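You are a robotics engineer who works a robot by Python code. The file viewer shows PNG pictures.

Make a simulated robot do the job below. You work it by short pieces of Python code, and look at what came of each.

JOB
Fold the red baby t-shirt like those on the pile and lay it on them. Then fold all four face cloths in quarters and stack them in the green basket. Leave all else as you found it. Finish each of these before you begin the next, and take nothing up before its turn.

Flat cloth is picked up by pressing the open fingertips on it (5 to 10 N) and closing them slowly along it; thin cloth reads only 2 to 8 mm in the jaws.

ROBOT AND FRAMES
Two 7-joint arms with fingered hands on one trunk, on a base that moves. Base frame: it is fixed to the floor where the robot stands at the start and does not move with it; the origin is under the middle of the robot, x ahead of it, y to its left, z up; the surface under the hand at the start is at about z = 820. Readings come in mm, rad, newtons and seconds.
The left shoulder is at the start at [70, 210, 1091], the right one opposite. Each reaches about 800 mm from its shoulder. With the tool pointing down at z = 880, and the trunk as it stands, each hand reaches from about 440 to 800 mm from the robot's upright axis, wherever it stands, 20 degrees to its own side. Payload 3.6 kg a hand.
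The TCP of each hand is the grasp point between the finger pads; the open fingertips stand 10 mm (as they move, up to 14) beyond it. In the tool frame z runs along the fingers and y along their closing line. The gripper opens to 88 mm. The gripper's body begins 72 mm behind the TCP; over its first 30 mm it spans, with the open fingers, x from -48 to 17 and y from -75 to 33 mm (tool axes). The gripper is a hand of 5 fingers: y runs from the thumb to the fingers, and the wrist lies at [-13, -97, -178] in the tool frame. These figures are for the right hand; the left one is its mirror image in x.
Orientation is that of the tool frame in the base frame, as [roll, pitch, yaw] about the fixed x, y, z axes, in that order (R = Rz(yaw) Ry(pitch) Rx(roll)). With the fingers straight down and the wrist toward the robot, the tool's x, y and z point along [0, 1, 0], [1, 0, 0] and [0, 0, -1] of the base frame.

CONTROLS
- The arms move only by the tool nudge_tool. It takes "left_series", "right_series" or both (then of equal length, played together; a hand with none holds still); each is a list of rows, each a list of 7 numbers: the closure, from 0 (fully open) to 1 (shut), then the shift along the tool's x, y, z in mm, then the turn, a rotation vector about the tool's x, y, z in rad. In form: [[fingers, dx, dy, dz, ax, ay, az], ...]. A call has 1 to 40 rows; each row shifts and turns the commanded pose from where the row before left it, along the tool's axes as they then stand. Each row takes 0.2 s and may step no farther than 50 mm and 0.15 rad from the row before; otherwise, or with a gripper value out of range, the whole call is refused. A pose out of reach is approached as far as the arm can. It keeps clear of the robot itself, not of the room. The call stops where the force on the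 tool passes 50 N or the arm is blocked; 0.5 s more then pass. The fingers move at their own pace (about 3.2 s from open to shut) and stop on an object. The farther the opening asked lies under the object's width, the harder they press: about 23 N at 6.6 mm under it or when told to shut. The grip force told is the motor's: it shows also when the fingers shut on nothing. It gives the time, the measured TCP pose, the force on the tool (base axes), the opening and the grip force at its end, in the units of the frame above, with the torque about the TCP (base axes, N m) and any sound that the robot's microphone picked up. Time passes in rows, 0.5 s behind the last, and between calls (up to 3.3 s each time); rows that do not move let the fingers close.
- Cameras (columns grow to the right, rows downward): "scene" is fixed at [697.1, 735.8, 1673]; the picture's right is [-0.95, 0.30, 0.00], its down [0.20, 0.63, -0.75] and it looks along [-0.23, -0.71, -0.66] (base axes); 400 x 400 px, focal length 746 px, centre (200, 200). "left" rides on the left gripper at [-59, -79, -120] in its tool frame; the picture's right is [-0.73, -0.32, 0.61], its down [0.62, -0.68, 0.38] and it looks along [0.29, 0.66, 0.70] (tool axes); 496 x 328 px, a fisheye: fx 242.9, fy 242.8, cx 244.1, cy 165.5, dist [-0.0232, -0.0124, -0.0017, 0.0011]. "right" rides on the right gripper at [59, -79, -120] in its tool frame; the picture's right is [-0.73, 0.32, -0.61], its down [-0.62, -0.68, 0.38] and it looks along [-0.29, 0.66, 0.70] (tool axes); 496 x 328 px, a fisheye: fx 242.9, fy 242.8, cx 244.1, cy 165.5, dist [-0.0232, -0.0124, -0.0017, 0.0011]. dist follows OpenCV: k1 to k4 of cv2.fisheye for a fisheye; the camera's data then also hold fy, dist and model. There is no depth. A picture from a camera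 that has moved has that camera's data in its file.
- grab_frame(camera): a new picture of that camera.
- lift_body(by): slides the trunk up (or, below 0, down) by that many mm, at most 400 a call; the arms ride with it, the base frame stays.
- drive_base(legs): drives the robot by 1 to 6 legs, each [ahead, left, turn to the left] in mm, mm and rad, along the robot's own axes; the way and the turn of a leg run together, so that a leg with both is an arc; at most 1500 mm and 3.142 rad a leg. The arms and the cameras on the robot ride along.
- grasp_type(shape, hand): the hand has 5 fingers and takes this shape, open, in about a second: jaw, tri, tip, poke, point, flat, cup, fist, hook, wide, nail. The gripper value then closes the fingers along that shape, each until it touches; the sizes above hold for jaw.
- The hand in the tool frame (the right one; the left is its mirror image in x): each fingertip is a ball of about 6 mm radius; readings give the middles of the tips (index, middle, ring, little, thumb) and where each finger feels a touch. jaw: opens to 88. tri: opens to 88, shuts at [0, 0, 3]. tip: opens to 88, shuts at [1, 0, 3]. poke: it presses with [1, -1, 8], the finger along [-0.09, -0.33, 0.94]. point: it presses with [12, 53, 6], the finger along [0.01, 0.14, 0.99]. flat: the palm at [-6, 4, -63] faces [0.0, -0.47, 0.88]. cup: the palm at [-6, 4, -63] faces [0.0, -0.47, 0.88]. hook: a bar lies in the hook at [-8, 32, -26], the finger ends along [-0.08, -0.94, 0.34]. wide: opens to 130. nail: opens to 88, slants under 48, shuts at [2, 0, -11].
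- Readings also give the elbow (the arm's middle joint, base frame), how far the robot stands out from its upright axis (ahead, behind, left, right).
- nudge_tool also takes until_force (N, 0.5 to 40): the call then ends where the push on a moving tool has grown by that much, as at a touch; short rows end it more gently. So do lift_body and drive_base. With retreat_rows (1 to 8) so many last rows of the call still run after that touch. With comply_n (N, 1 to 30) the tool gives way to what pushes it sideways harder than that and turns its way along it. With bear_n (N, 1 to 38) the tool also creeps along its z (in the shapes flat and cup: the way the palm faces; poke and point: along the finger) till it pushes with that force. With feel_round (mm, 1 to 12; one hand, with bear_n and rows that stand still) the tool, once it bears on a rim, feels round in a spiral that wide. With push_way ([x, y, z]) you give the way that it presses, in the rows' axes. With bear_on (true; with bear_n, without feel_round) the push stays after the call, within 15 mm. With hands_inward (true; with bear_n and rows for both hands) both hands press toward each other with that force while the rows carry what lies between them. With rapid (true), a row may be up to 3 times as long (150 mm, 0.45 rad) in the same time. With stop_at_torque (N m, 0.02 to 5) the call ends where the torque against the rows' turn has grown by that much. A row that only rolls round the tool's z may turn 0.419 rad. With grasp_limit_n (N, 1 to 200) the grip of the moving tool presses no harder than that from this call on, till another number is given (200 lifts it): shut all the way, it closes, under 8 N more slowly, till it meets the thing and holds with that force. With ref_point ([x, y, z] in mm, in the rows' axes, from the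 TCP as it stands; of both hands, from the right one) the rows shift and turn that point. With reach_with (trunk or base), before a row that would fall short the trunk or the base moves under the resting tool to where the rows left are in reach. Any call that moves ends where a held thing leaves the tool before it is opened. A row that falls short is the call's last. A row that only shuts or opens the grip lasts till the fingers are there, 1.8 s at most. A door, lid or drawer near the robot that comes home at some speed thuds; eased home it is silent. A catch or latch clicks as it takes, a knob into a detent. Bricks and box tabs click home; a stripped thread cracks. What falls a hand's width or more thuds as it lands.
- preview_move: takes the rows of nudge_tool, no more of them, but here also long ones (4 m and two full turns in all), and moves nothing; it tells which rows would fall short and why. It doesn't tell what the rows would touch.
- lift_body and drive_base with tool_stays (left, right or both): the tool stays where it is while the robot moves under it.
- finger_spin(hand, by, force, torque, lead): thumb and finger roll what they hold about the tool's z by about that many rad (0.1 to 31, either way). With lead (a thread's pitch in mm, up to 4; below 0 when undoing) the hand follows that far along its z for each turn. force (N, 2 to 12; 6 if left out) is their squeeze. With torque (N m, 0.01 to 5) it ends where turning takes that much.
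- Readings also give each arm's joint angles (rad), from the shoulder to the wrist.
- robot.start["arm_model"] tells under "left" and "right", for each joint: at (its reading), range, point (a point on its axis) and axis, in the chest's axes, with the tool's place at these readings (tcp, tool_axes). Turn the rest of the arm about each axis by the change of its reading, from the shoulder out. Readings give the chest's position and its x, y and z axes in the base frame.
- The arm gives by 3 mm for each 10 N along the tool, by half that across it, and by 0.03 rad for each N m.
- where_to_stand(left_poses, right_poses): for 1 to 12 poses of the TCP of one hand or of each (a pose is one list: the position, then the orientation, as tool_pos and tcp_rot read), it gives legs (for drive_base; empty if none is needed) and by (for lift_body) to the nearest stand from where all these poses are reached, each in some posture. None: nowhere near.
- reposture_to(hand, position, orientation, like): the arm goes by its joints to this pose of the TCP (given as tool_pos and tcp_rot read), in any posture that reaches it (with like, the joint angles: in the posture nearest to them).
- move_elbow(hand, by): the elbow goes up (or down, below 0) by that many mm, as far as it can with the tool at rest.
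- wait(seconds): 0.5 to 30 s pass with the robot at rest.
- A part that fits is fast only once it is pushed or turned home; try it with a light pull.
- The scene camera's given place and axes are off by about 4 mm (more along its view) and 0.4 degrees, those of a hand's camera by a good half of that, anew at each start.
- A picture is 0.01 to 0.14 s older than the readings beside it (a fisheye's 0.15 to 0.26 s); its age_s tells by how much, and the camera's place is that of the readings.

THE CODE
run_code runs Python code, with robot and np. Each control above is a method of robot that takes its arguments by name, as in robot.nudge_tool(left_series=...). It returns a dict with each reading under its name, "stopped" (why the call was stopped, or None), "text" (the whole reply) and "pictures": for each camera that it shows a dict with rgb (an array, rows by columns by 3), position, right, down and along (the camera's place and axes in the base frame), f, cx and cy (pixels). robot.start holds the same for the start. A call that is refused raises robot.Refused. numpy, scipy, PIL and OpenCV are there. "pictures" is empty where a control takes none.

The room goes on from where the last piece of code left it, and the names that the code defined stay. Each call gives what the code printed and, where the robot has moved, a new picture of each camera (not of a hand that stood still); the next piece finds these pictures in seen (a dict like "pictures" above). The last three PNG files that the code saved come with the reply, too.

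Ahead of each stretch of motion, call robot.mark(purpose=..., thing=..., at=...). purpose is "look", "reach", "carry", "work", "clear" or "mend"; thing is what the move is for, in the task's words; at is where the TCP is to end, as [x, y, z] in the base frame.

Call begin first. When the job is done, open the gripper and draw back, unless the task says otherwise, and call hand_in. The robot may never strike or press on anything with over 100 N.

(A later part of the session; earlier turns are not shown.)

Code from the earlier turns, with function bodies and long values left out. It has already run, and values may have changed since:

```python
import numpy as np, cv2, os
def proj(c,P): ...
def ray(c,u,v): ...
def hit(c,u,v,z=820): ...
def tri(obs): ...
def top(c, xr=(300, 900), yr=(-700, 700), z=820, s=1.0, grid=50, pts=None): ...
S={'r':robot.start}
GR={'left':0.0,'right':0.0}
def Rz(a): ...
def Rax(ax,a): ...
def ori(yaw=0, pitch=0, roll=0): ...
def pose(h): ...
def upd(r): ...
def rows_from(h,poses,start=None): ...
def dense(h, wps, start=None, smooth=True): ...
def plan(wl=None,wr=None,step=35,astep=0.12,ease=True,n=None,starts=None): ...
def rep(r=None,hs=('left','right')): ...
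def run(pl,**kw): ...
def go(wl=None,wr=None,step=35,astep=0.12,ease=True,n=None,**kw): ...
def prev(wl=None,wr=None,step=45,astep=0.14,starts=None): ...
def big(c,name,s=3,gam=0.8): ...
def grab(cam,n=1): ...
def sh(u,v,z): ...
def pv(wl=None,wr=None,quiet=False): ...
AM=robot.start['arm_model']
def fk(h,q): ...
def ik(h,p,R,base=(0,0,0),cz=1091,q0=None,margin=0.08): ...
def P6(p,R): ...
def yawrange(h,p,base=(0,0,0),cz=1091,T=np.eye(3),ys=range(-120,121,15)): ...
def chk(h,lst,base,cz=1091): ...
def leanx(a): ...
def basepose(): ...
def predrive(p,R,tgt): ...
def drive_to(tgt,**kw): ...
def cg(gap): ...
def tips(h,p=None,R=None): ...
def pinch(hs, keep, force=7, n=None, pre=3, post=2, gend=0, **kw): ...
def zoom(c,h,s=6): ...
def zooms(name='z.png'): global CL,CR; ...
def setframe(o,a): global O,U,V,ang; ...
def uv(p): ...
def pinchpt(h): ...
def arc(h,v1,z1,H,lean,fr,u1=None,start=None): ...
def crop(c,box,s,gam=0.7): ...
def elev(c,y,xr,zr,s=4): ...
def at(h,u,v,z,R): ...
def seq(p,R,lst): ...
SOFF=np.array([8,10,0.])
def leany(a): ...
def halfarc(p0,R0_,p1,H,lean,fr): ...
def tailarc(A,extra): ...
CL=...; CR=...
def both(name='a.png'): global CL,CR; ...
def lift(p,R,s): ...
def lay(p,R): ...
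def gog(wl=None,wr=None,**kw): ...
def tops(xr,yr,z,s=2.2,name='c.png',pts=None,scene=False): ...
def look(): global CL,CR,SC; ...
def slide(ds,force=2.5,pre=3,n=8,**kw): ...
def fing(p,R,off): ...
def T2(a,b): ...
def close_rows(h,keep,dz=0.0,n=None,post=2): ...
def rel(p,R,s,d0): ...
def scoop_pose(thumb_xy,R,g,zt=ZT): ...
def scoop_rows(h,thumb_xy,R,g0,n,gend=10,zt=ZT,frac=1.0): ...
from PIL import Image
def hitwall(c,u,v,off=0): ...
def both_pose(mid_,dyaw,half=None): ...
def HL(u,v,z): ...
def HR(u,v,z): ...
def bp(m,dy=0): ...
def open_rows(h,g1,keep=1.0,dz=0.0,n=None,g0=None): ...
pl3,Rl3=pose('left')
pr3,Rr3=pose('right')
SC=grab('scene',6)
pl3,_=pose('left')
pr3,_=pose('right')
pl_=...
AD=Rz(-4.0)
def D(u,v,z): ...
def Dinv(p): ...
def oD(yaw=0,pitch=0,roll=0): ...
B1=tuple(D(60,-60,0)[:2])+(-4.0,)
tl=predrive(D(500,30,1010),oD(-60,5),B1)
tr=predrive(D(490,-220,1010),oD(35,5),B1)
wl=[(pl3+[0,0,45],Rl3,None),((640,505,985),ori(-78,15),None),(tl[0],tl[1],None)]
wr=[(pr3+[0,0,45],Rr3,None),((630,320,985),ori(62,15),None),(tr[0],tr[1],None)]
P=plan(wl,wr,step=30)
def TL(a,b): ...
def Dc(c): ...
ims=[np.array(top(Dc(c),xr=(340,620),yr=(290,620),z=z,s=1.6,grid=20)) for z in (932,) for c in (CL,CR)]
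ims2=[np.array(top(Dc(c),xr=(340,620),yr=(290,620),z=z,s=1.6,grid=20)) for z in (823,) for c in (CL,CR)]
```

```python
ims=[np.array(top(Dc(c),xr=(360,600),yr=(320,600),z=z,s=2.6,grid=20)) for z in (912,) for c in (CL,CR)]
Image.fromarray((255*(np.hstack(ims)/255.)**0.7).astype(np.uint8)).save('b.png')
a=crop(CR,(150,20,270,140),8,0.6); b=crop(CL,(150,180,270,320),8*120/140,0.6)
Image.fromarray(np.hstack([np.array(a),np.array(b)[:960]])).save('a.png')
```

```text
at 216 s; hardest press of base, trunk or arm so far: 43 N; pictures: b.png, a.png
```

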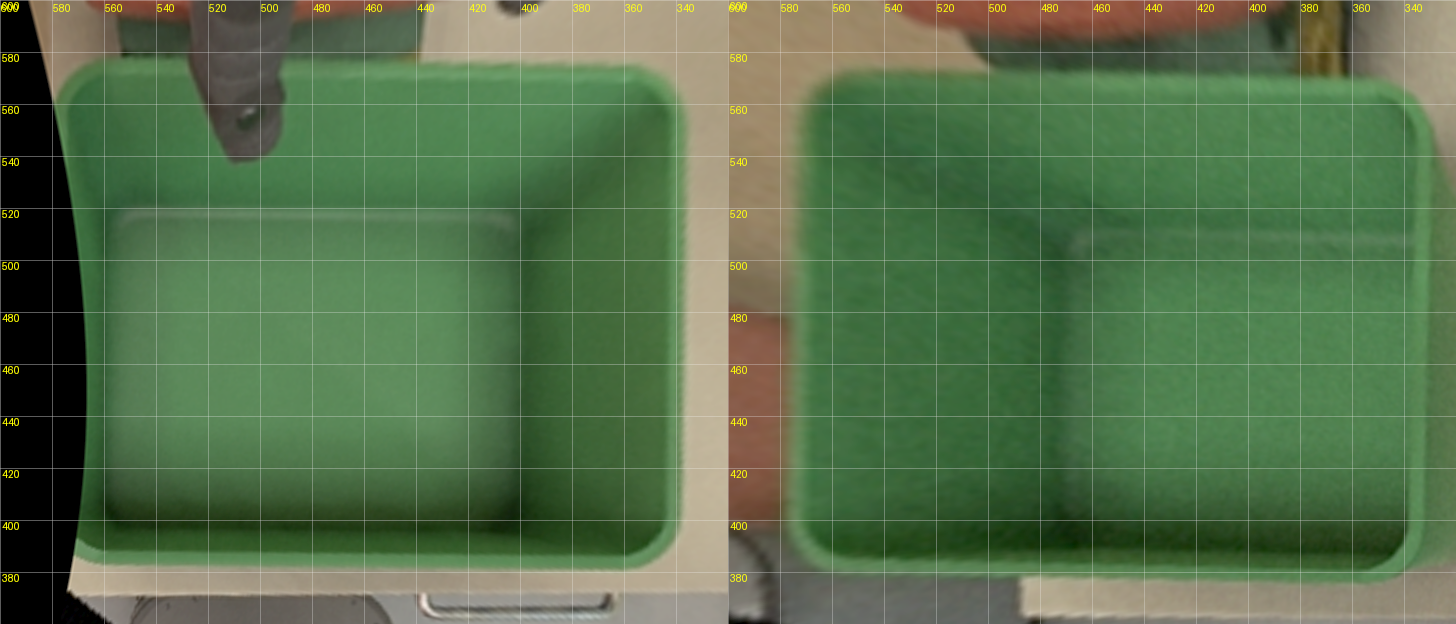

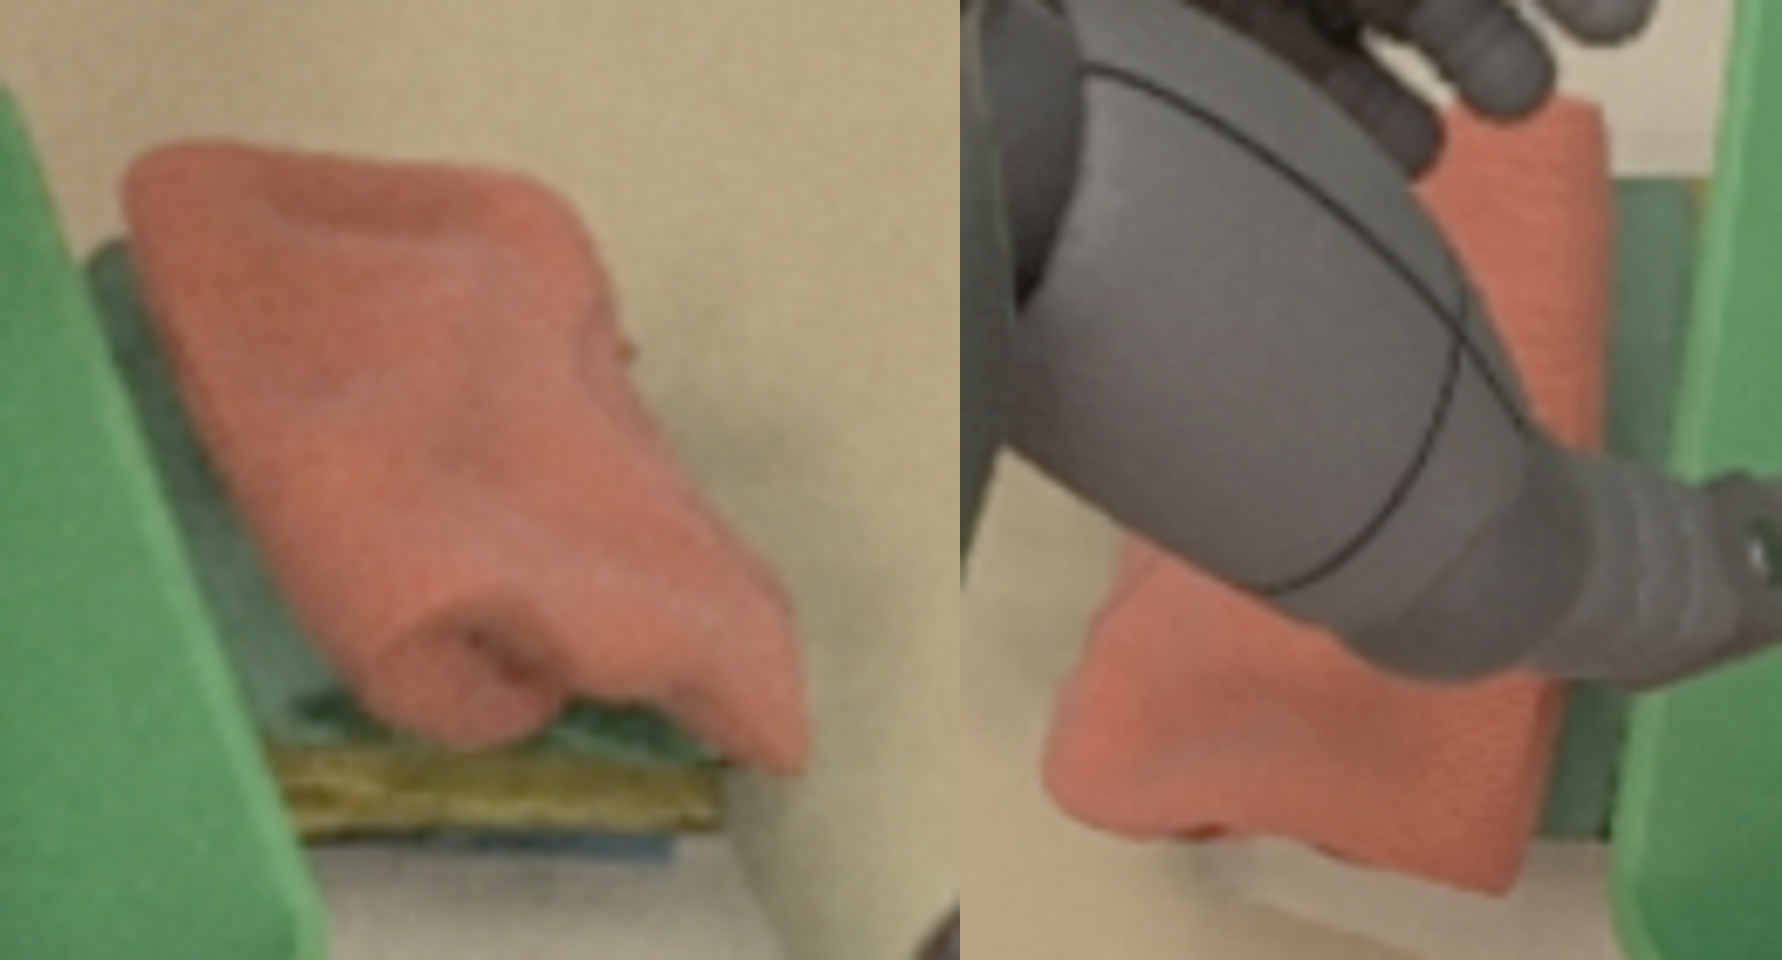

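```python
robot.mark(purpose='reach',thing='pink face cloth',at=[490,-440,900])
drive_to(B1)
look()
Image.fromarray(np.hstack([np.array(crop(CL,(130,0,496,328),2.4,0.6)),np.array(crop(CR,(0,0,366,328),2.4,0.6))])).save('a.png')
print(S['r']['text'])
```

```text
t 219.1 stopped: None
  left [499.9, -5.1, 1009.8] [ 3.05 -0.    0.46] F [-0.2, -1.1, 0.6] gap 49.3 grip 0.1
  right [473.8, -253.3, 1010.0] [3.05 0.   2.12] F [-0.1, -0.6, -0.2] gap 49.8 grip 0.0
   hardest press of base, trunk or arm so far: 43 N | stops so far: 1
base [ 55.9        -67.          -3.72422567] [59.7, -65.3, 1090.0]
t: 219.1
left_tool_pos: [499.9, -5.1, 1009.8]
left_tcp_rot: [3.051, -0.002, 0.457]
left_contact_force: [-0.2, -1.1, 0.6]
left_torque: [0.18, -0.01, 0.02]
left_finger_gap: 49.3
left_grip_force: 0.1
left_shape: jaw
left_fingertips: [[-5.6, 31.4, 2.9], [8.4, 30.8, 3.6], [22.4, 31.4, -0.2], [36.1, 33.9, -9.9], [0.3, -30.8, 3.9]]
left_joint angles: [1.66, 0.977, -1.358, 2.166, 1.642, -1.054, 0.188]
left_elbow: [350.0, 364.0, 1114.0]
right_tool_pos: [473.8, -253.3, 1010.0]
right_tcp_rot: [3.054, 0.004, 2.12]
right_contact_force: [-0.1, -0.6, -0.2]
right_torque: [0.07, -0.02, 0.05]
right_finger_gap: 49.8
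right_grip_force: 0.0
right_shape: jaw
right_fingertips: [[4.7, 30.9, 4.1], [-9.7, 31.4, 3.3], [-23.8, 31.4, 0.0], [-36.2, 33.6, -10.2], [0.0, -30.9, 3.2]]
right_joint angles: [1.894, 1.208, -1.576, 2.344, 1.457, -1.079, 0.616]
right_elbow: [224.0, -565.0, 1132.9]
trunk travel left (down, up): [-626.0, 314.0]
robot x, y, heading: [55.9, -67.0, -0.065]
stands out: [490.0, 270.0, 520.0, 550.0]
chest position: [59.7, -65.3, 1090.0]
chest axes: [[0.9978, -0.0665, -0.0022], [0.0664, 0.9978, -0.0011], [0.0023, 0.001, 1.0]]
hardest press of base, trunk or arm so far: 43 N
stops so far: 1
at 219 s; hardest press of base, trunk or arm so far: 43 N; pictures: scene, right, left, a.png
```

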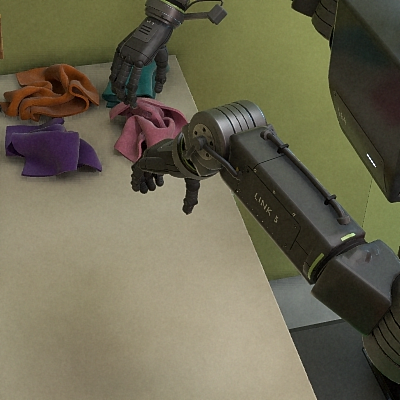

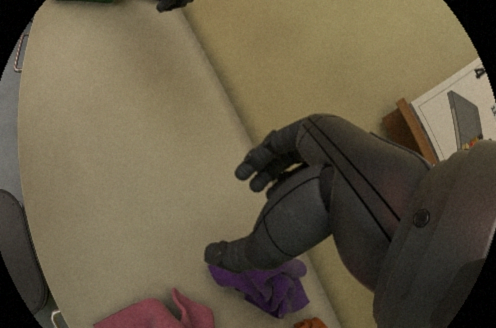

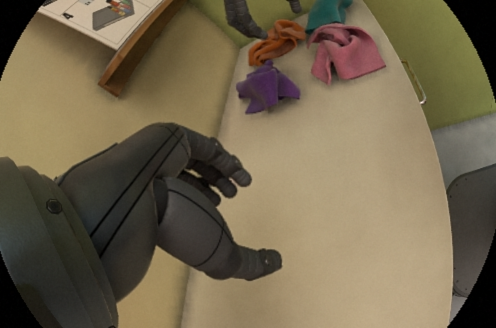

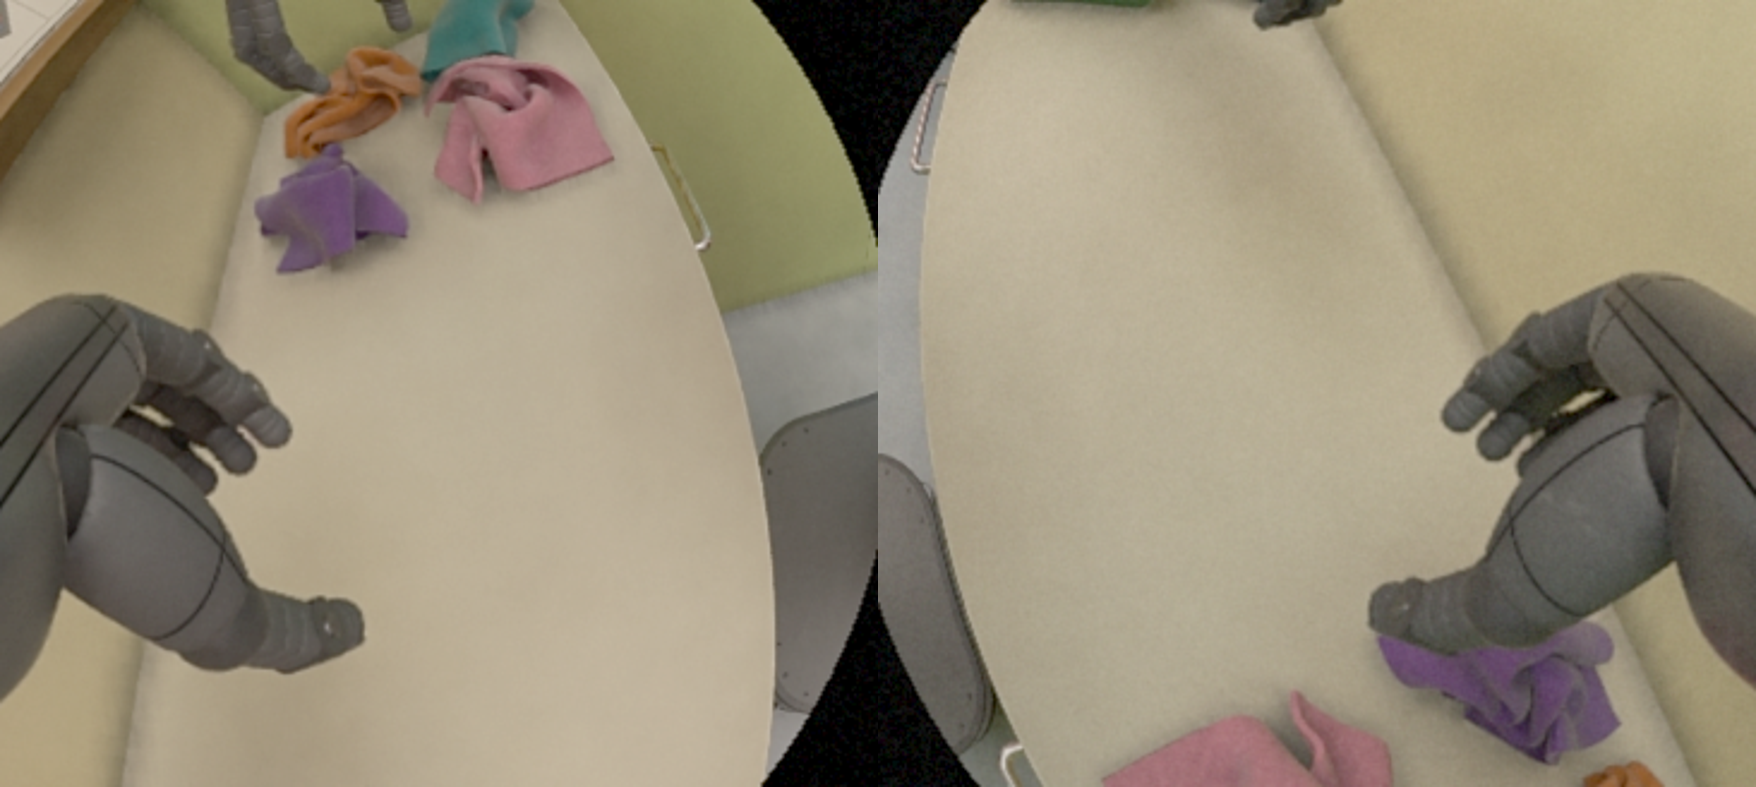

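```python
SC0=SC
CL=grab('left',5); CR=grab('right',5)
crop(CL,(230,0,400,120),10,0.6).save('a.png')
crop(CR,(80,240,340,328),7,0.6).save('b.png')
```

```text
at 219 s; hardest press of base, trunk or arm so far: 43 N; pictures: a.png, b.png
```

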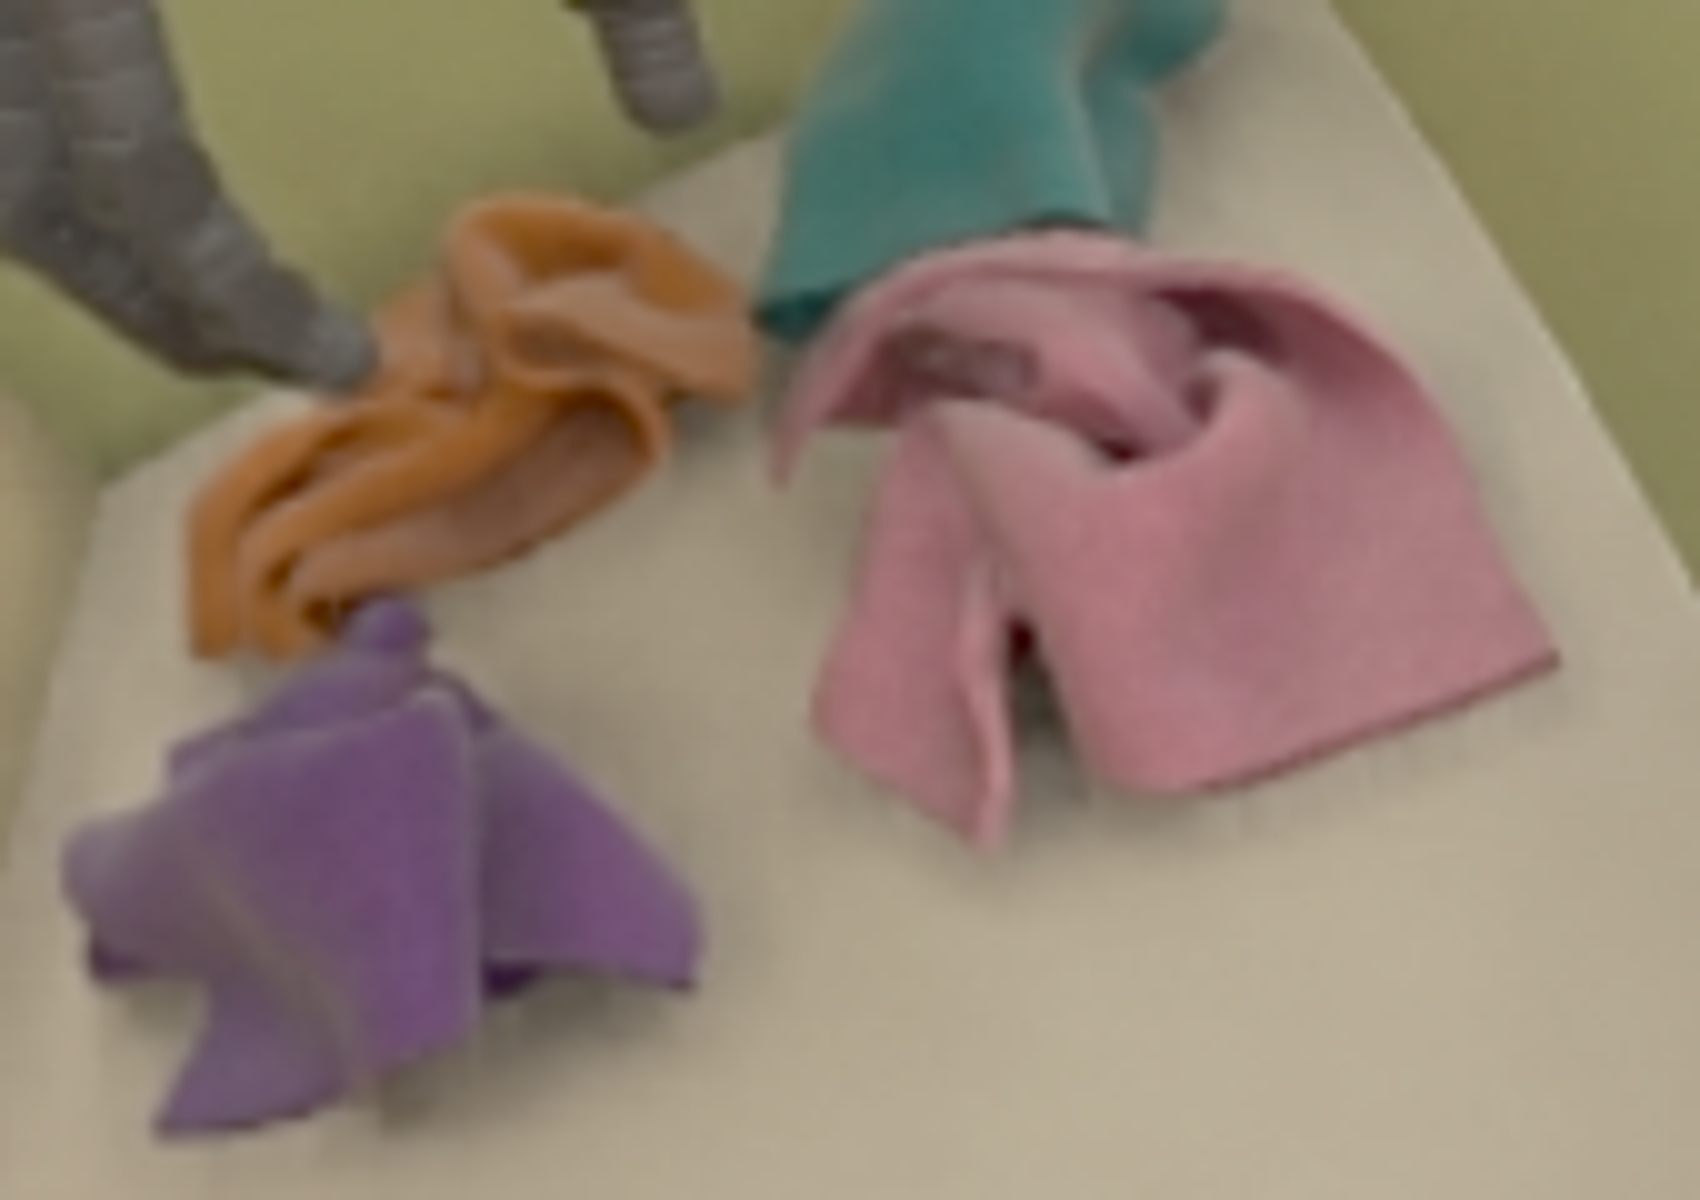

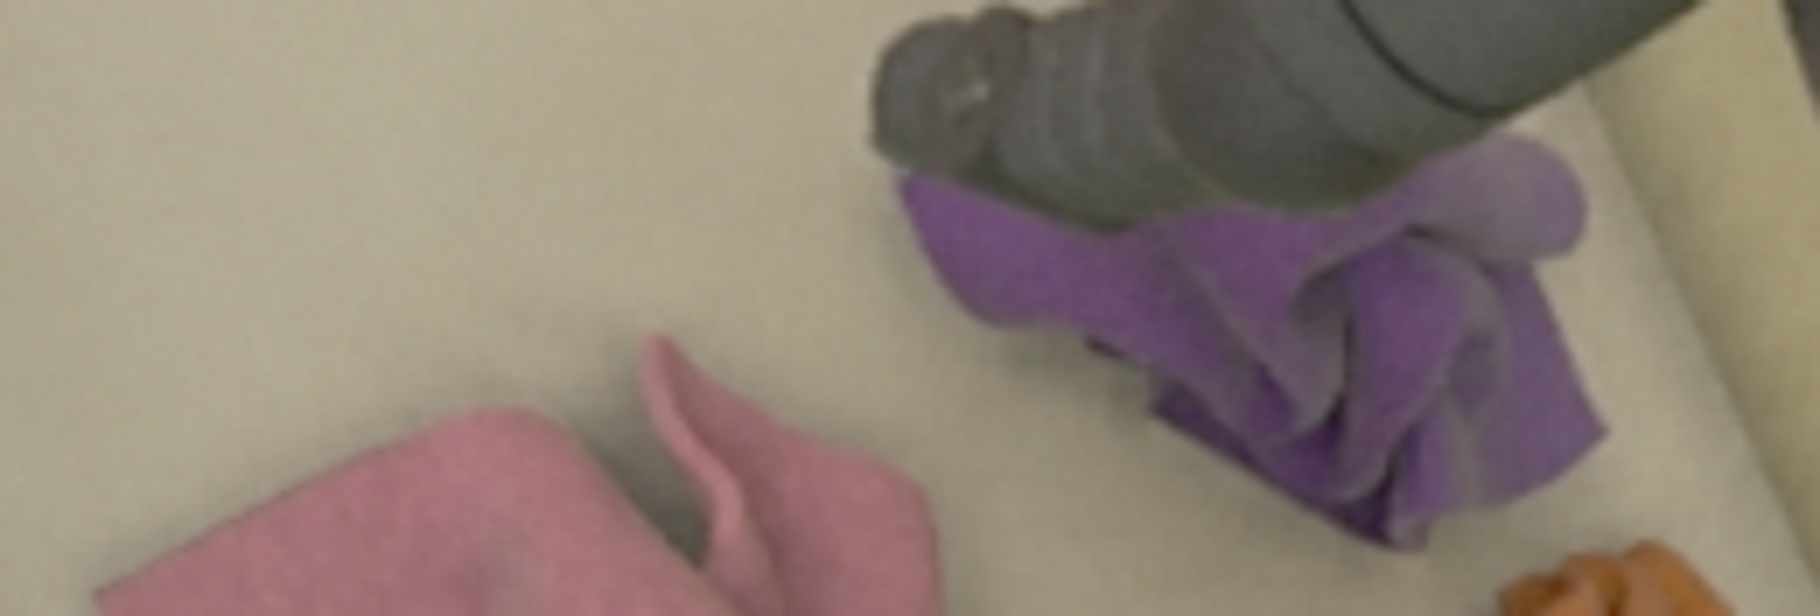

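```python
def l_(x,y): return (CL,230+x/10-.5,y/10-.5)
def r_(x,y): return (CR,80+x/7-.5,240+y/7-.5)
def s_(x,y,off=None):
    c=dict(SC0); c['position']=SC0['position']-(SOFF if off is None else off); return (c,x/7.5-.5,40+y/7.5-.5)
A_,e=tri([l_(1558,655),r_(97,595)]); print('A',A_.round(1),e, hit(*s_(1498,858,np.zeros(3)),A_[2])-A_)
C_,e=tri([l_(988,850),r_(658,335)]); print('C',C_.round(1),e, hit(*s_(1022,922,np.zeros(3)),C_[2])-C_)
Q_,e=tri([l_(1160,790),r_(490,410)]); print('Q',Q_.round(1),e)
print('B',tri([l_(780,487),s_(830,598)]))
print('purple1',tri([l_(157,1135),s_(165,1015)]),'purple2',tri([l_(695,988),s_(760,985)]), 'purple far',tri([r_(1607,433),s_(52,648)]))
print(SOFF)
```

```text
A [ 365.7 -300.7  823.5] [1.7, 1.7] [5.12091391 5.02855649 0.        ]
C [ 485.  -307.9  825.1] [1.0, 1.0] [ 3.48706683e+00  3.28007152e+00 -1.13686838e-13]
Q [ 448.4 -303.9  825.7] [1.4, 1.4]
B (array([ 502.40306883, -419.55241623,  852.84899699]), [1.0, 1.0])
purple1 (array([ 682.48416222, -326.55488712,  836.08610212]), [1.0, 1.0]) purple2 (array([ 547.55328433, -296.32470043,  834.80723431]), [1.3, 1.3]) purple far (array([ 690.34710845, -487.248674  ,  832.75690354]), [0.3, 0.3])
[ 8. 10.  0.]
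at 219 s; hardest press of base, trunk or arm so far: 43 N; pictures: none, as the robot has not moved
```

```python
SOFF=np.array([4.5,4.5,0])
print('B',tri([l_(780,487),s_(830,598)]))
print('rim',tri([l_(900,290),s_(930,480)]),tri([l_(1080,240),s_(1070,437)]))
b=basepose()
chk('left',[((380,-315,832),ori(-47)),((380,-315,900),ori(-47))],b)
chk('right',[((500,-440,860),ori(100)),((500,-440,860),ori(120)),((500,-440,930),ori(90))],b)
wl=[((430,-190,960),ori(-55,3),cg(30)),((380,-310,885),ori(-47),cg(30))]
wr=[((500,-370,990),ori(65,3),cg(44)),((505,-440,935),ori(95),cg(44))]
pv(wl,wr)
```

```text
B (array([ 503.96955499, -423.37217442,  848.4806261 ]), [1.0, 1.0])
rim (array([ 463.78905486, -477.16516844,  846.80865037]), [6.1, 6.1]) (array([ 417.78738213, -519.26634303,  819.8550212 ]), [2.6, 2.6])
   left [ 380 -315  832] err 0.0 0.000 q [ 1.49 -0.19 -1.77  1.77  0.81 -1.23  1.39] elbow [ 428.   33. 1062.] wrist [ 323. -236. 1010.]
   left [ 380 -315  900] err 0.0 0.000 q [ 1.6  -0.18 -1.63  1.8   0.96 -1.31  1.33] elbow [ 430.   36. 1098.] wrist [ 323. -236. 1078.]
   right [ 500 -440  860] err 0.0 0.000 q [ 1.83  1.12 -2.12  1.43  2.4  -1.33 -1.74] elbow [ 248. -556. 1117.] wrist [ 529. -533. 1038.]
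   right [ 500 -440  860] err 7.1 0.066 q [ 2.03  0.95 -2.49  1.41  2.55 -1.33 -2.1 ] elbow [ 278. -532. 1157.] wrist [ 545. -510. 1038.]
   right [ 500 -440  930] err 0.0 0.000 q [ 2.26  1.11 -2.49  1.51  2.56 -1.27 -1.6 ] elbow [ 228. -556. 1171.] wrist [ 513. -537. 1108.]
every row is in reach
at 219 s; hardest press of base, trunk or arm so far: 43 N; pictures: scene
```

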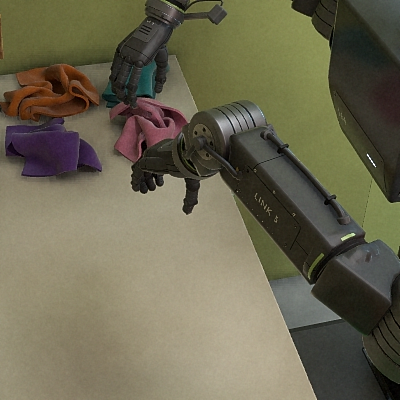

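```python
robot.mark(purpose='reach',thing='two corners of the pink face cloth',at=[378,-313,832])
gog(wl,wr,step=35)
both()
```

```text
t 222.8 stopped: None
  left [380.7, -310.1, 883.9] [-3.14 -0.    0.75] F [-0.1, -0.4, 0.4] gap 32.0 grip 0.0
  right [505.3, -440.9, 934.4] [ 3.14 -0.   -3.06] F [-0.5, -0.1, -0.8] gap 44.0 grip 0.1
   left joints allow a turn about the tool's z of: [2.094, -0.524] | right joints allow a turn about the tool's z of: [2.618, 0.0] | hardest press of base, trunk or arm so far: 43 N | stops so far: 1
at 223 s; hardest press of base, trunk or arm so far: 43 N; pictures: scene, right, left, a.png
```

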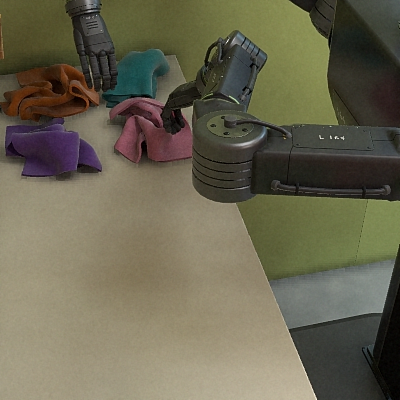

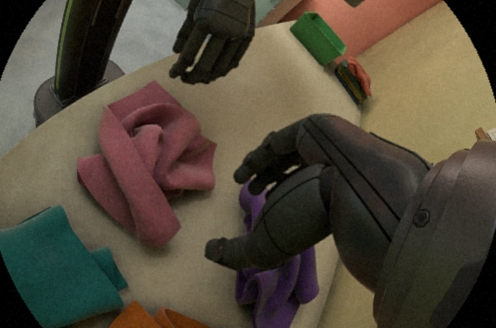

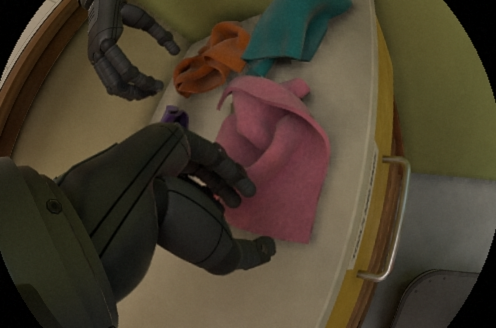

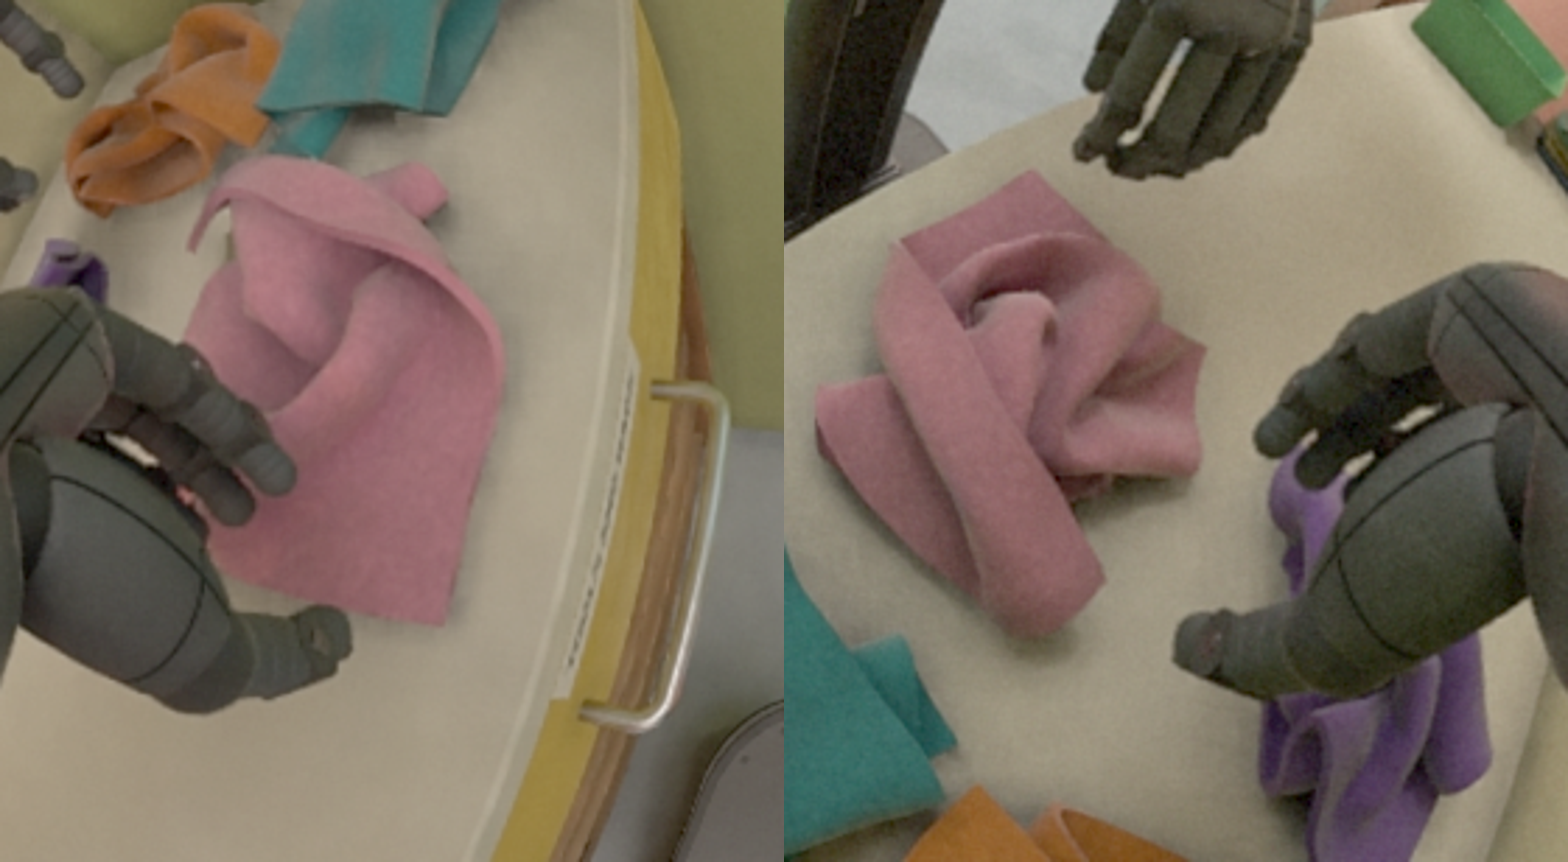

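```python
CL=grab('left',3); CR=grab('right',3)
print('A',T2((446,626),(1033,170)),'B',T2((192,250),(1105,581)),'D',T2((440,175),(818,388)))
tops((330,560),(-540,-270),860,s=3)
a=crop(CL,(200,50,330,150),7,0.6); b=crop(CR,(70,160,200,260),7,0.6)
Image.fromarray(np.hstack([np.array(a),np.array(b)])).save('a.png')
CLk,CRk=CL,CR
big(CR,'b.png',3,0.6)
```

```text
A (array([ 363., -301.,  824.]), 1.6) B (array([ 504., -435.,  844.]), 2.1) D (array([ 387., -454.,  837.]), 2.3)
at 223 s; hardest press of base, trunk or arm so far: 43 N; pictures: c.png, a.png, b.png
```

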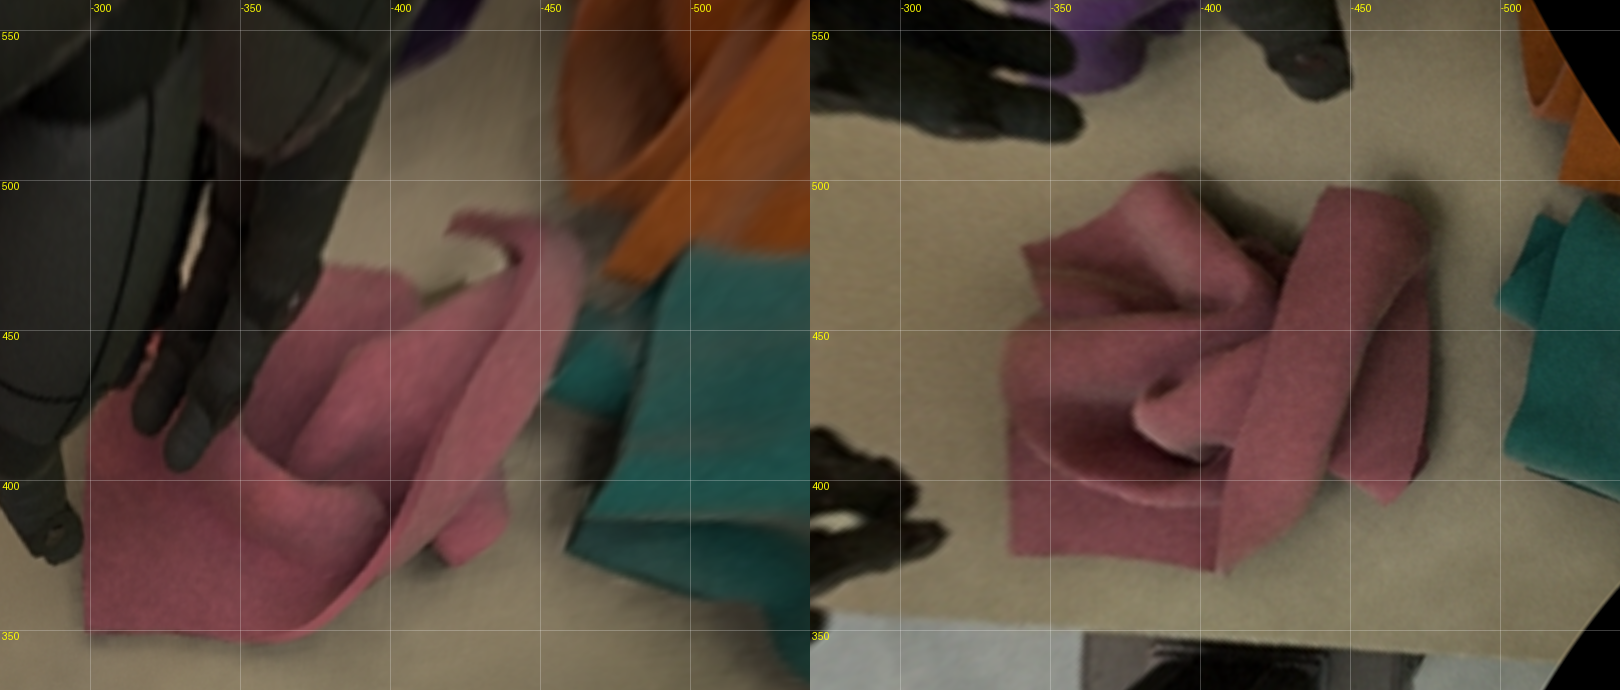

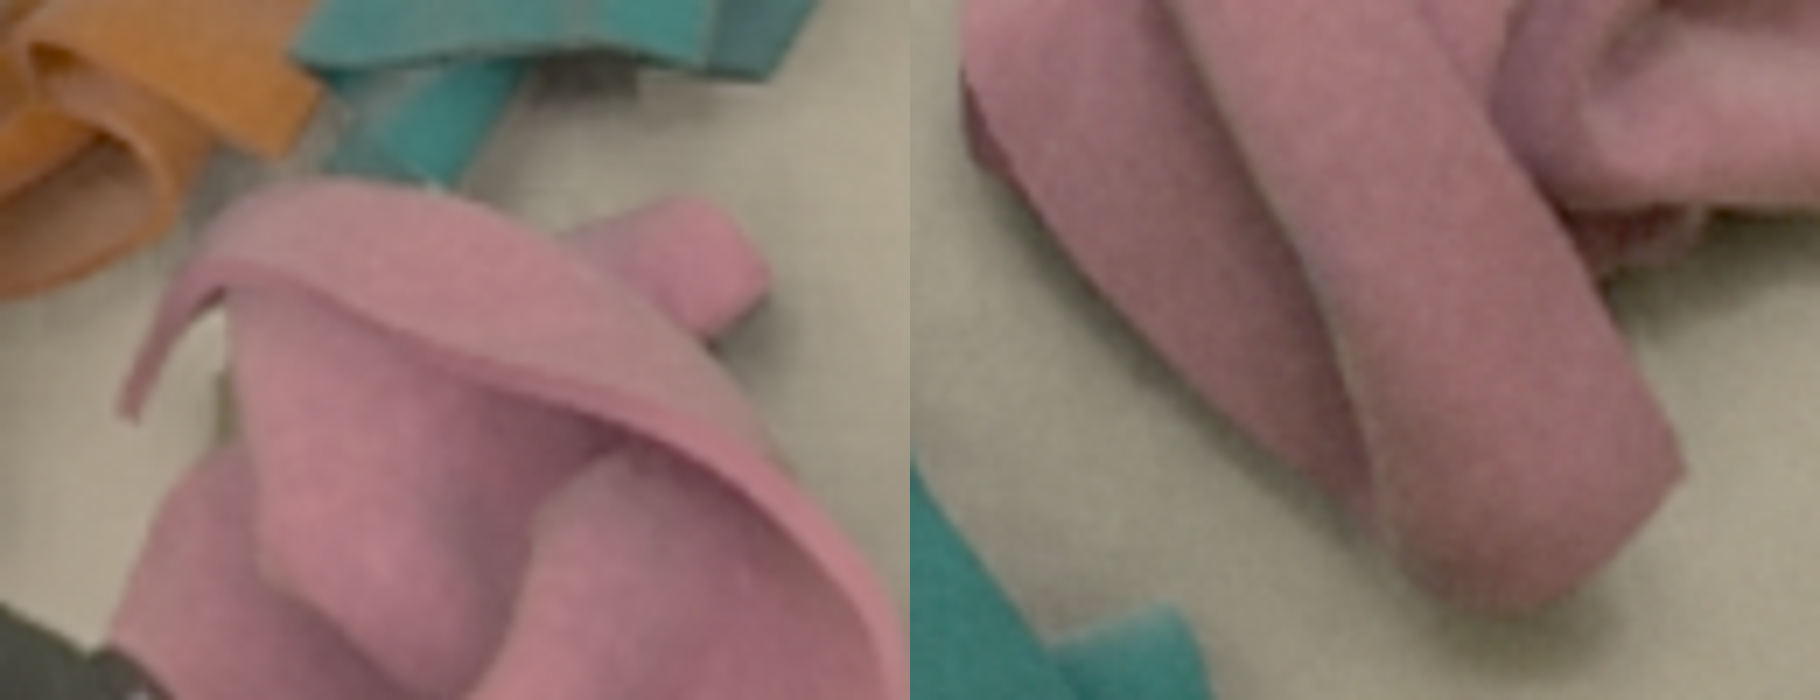

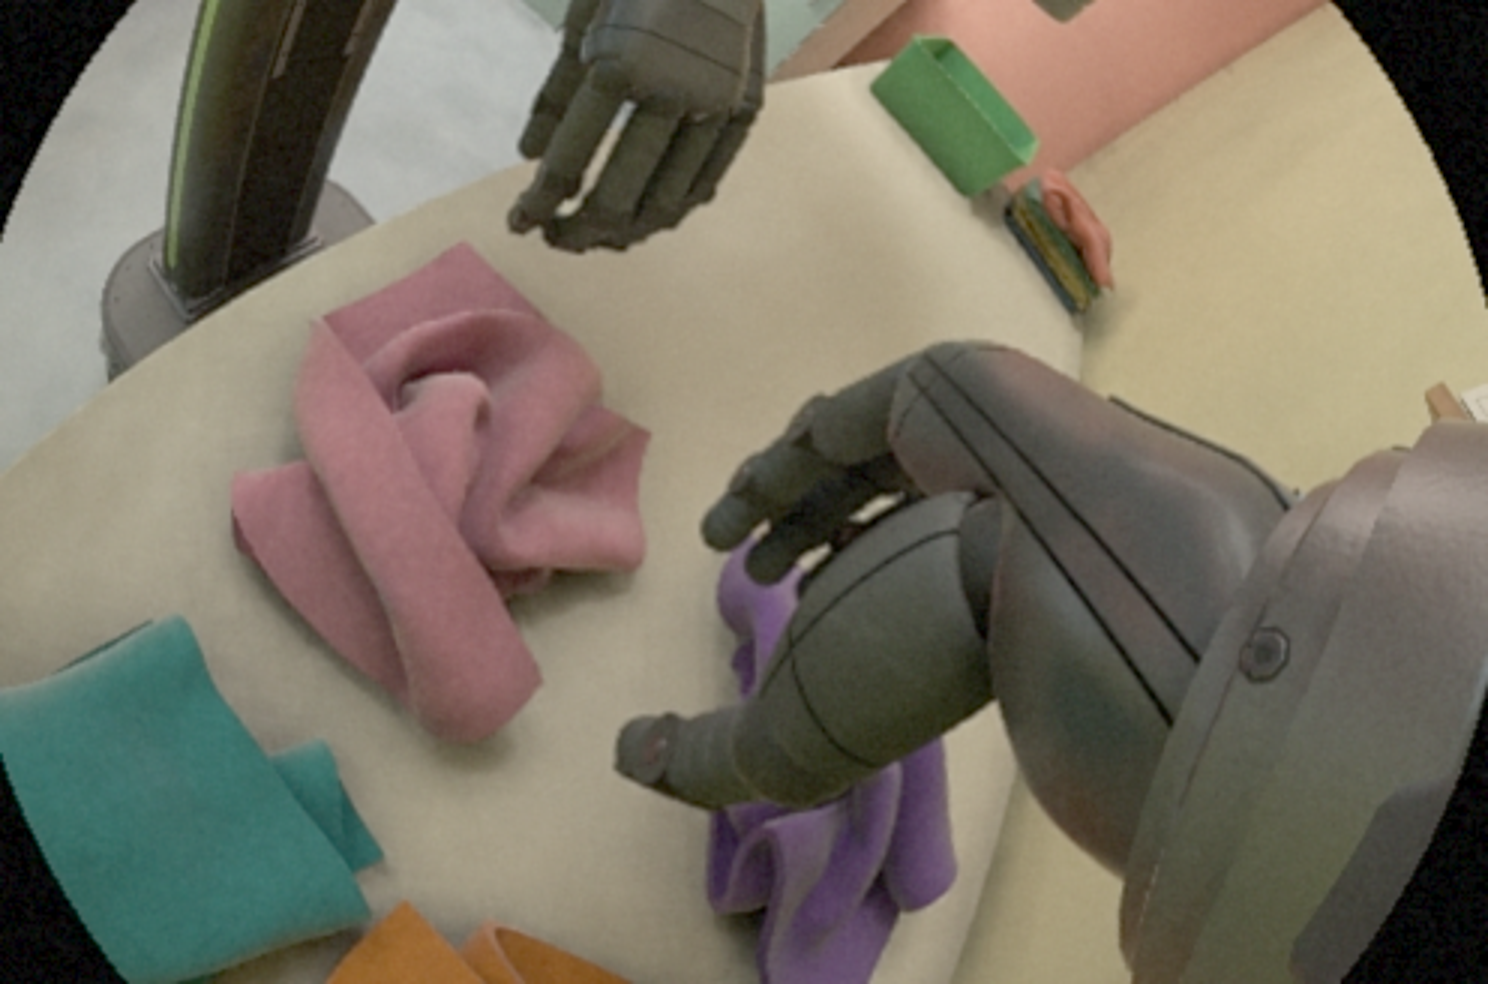

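```python
def curve3d(c1,pts1,c2,pts2,n=200):
    # for each point in c1, best point on polyline pts2 in c2 (raw pixel coords)
    pts2=np.array(pts2,float); t=np.linspace(0,len(pts2)-1,n)
    Q=np.c_[np.interp(t,np.arange(len(pts2)),pts2[:,0]),np.interp(t,np.arange(len(pts2)),pts2[:,1])]
    for p in pts1:
        res=[tri([(c1,*p),(c2,*q)]) for q in Q]; e=np.array([r[1][0] for r in res])
        idx=[i for i in range(n) if e[i]<2.5 and e[i]<=e[max(0,i-6):i+7].min()]
        out=[]
        for i in idx:
            if not out or np.linalg.norm(res[i][0]-out[-1])>5: out.append(res[i][0])
        print(np.round(p),[o.round().tolist() for o in out])
fl=lambda x,y:(200+x/7-.5,50+y/7-.5); fr=lambda x,y:(70+(x-910)/7-.5,160+y/7-.5)
rimL=[fl(*p) for p in [(125,415),(150,350),(185,285),(225,260),(290,275),(400,335),(520,375),(650,410),(780,490),(880,600)]]
curve3d(CR,[fr(*p) for p in [(1688,468),(1650,400),(1610,310),(1570,220),(1510,130),(1440,30)]],CL,rimL)
topL=[fl(*p) for p in [(185,260),(230,210),(300,182),(400,182),(500,210),(600,265),(700,345)]]
curve3d(CR,[fr(*p) for p in [(1480,600),(1400,540),(1370,440),(1340,340),(1280,220),(1220,100)]],CL,topL)
```

```text
[181. 226.] [[500.0, -438.0, 850.0]]
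[175. 217.] [[489.0, -437.0, 858.0]]
[170. 204.] [[477.0, -435.0, 865.0]]
[164. 191.] [[466.0, -433.0, 872.0]]
[155. 178.] [[453.0, -432.0, 877.0]]
[145. 164.] [[439.0, -427.0, 874.0]]
[151. 245.] [[487.0, -471.0, 852.0]]
[140. 237.] [[475.0, -472.0, 853.0]]
[135. 222.] [[465.0, -466.0, 858.0]]
[131. 208.] [[454.0, -460.0, 861.0]]
[122. 191.] [[440.0, -455.0, 862.0]]
[114. 174.] [[424.0, -448.0, 860.0]]
at 223 s; hardest press of base, trunk or arm so far: 43 N; pictures: none, as the robot has not moved
```

```python
wl=[((380.4,-318,855),ori(-47),cg(30)),((380.4,-318,834),ori(-47),cg(30))]
wr=[((489,-453,895),ori(92),cg(52)),((488,-453,853),ori(92),cg(52))]
gog(wl,wr,step=16)
both()
```

```text
t 224.9 stopped: None
  left [380.7, -317.9, 834.4] [3.14 0.   0.75] F [0.3, -0.1, 0.8] gap 32.0 grip 0.0
  right [488.0, -452.9, 852.6] [ 3.14  0.   -3.1 ] F [-0.7, -0.6, -0.4] gap 52.7 grip 0.1
   left joints allow a turn about the tool's z of: [2.094, -0.524] | right joints allow a turn about the tool's z of: [2.793, -0.349] | hardest press of base, trunk or arm so far: 43 N | stops so far: 1
at 225 s; hardest press of base, trunk or arm so far: 43 N; pictures: scene, right, left, a.png
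```

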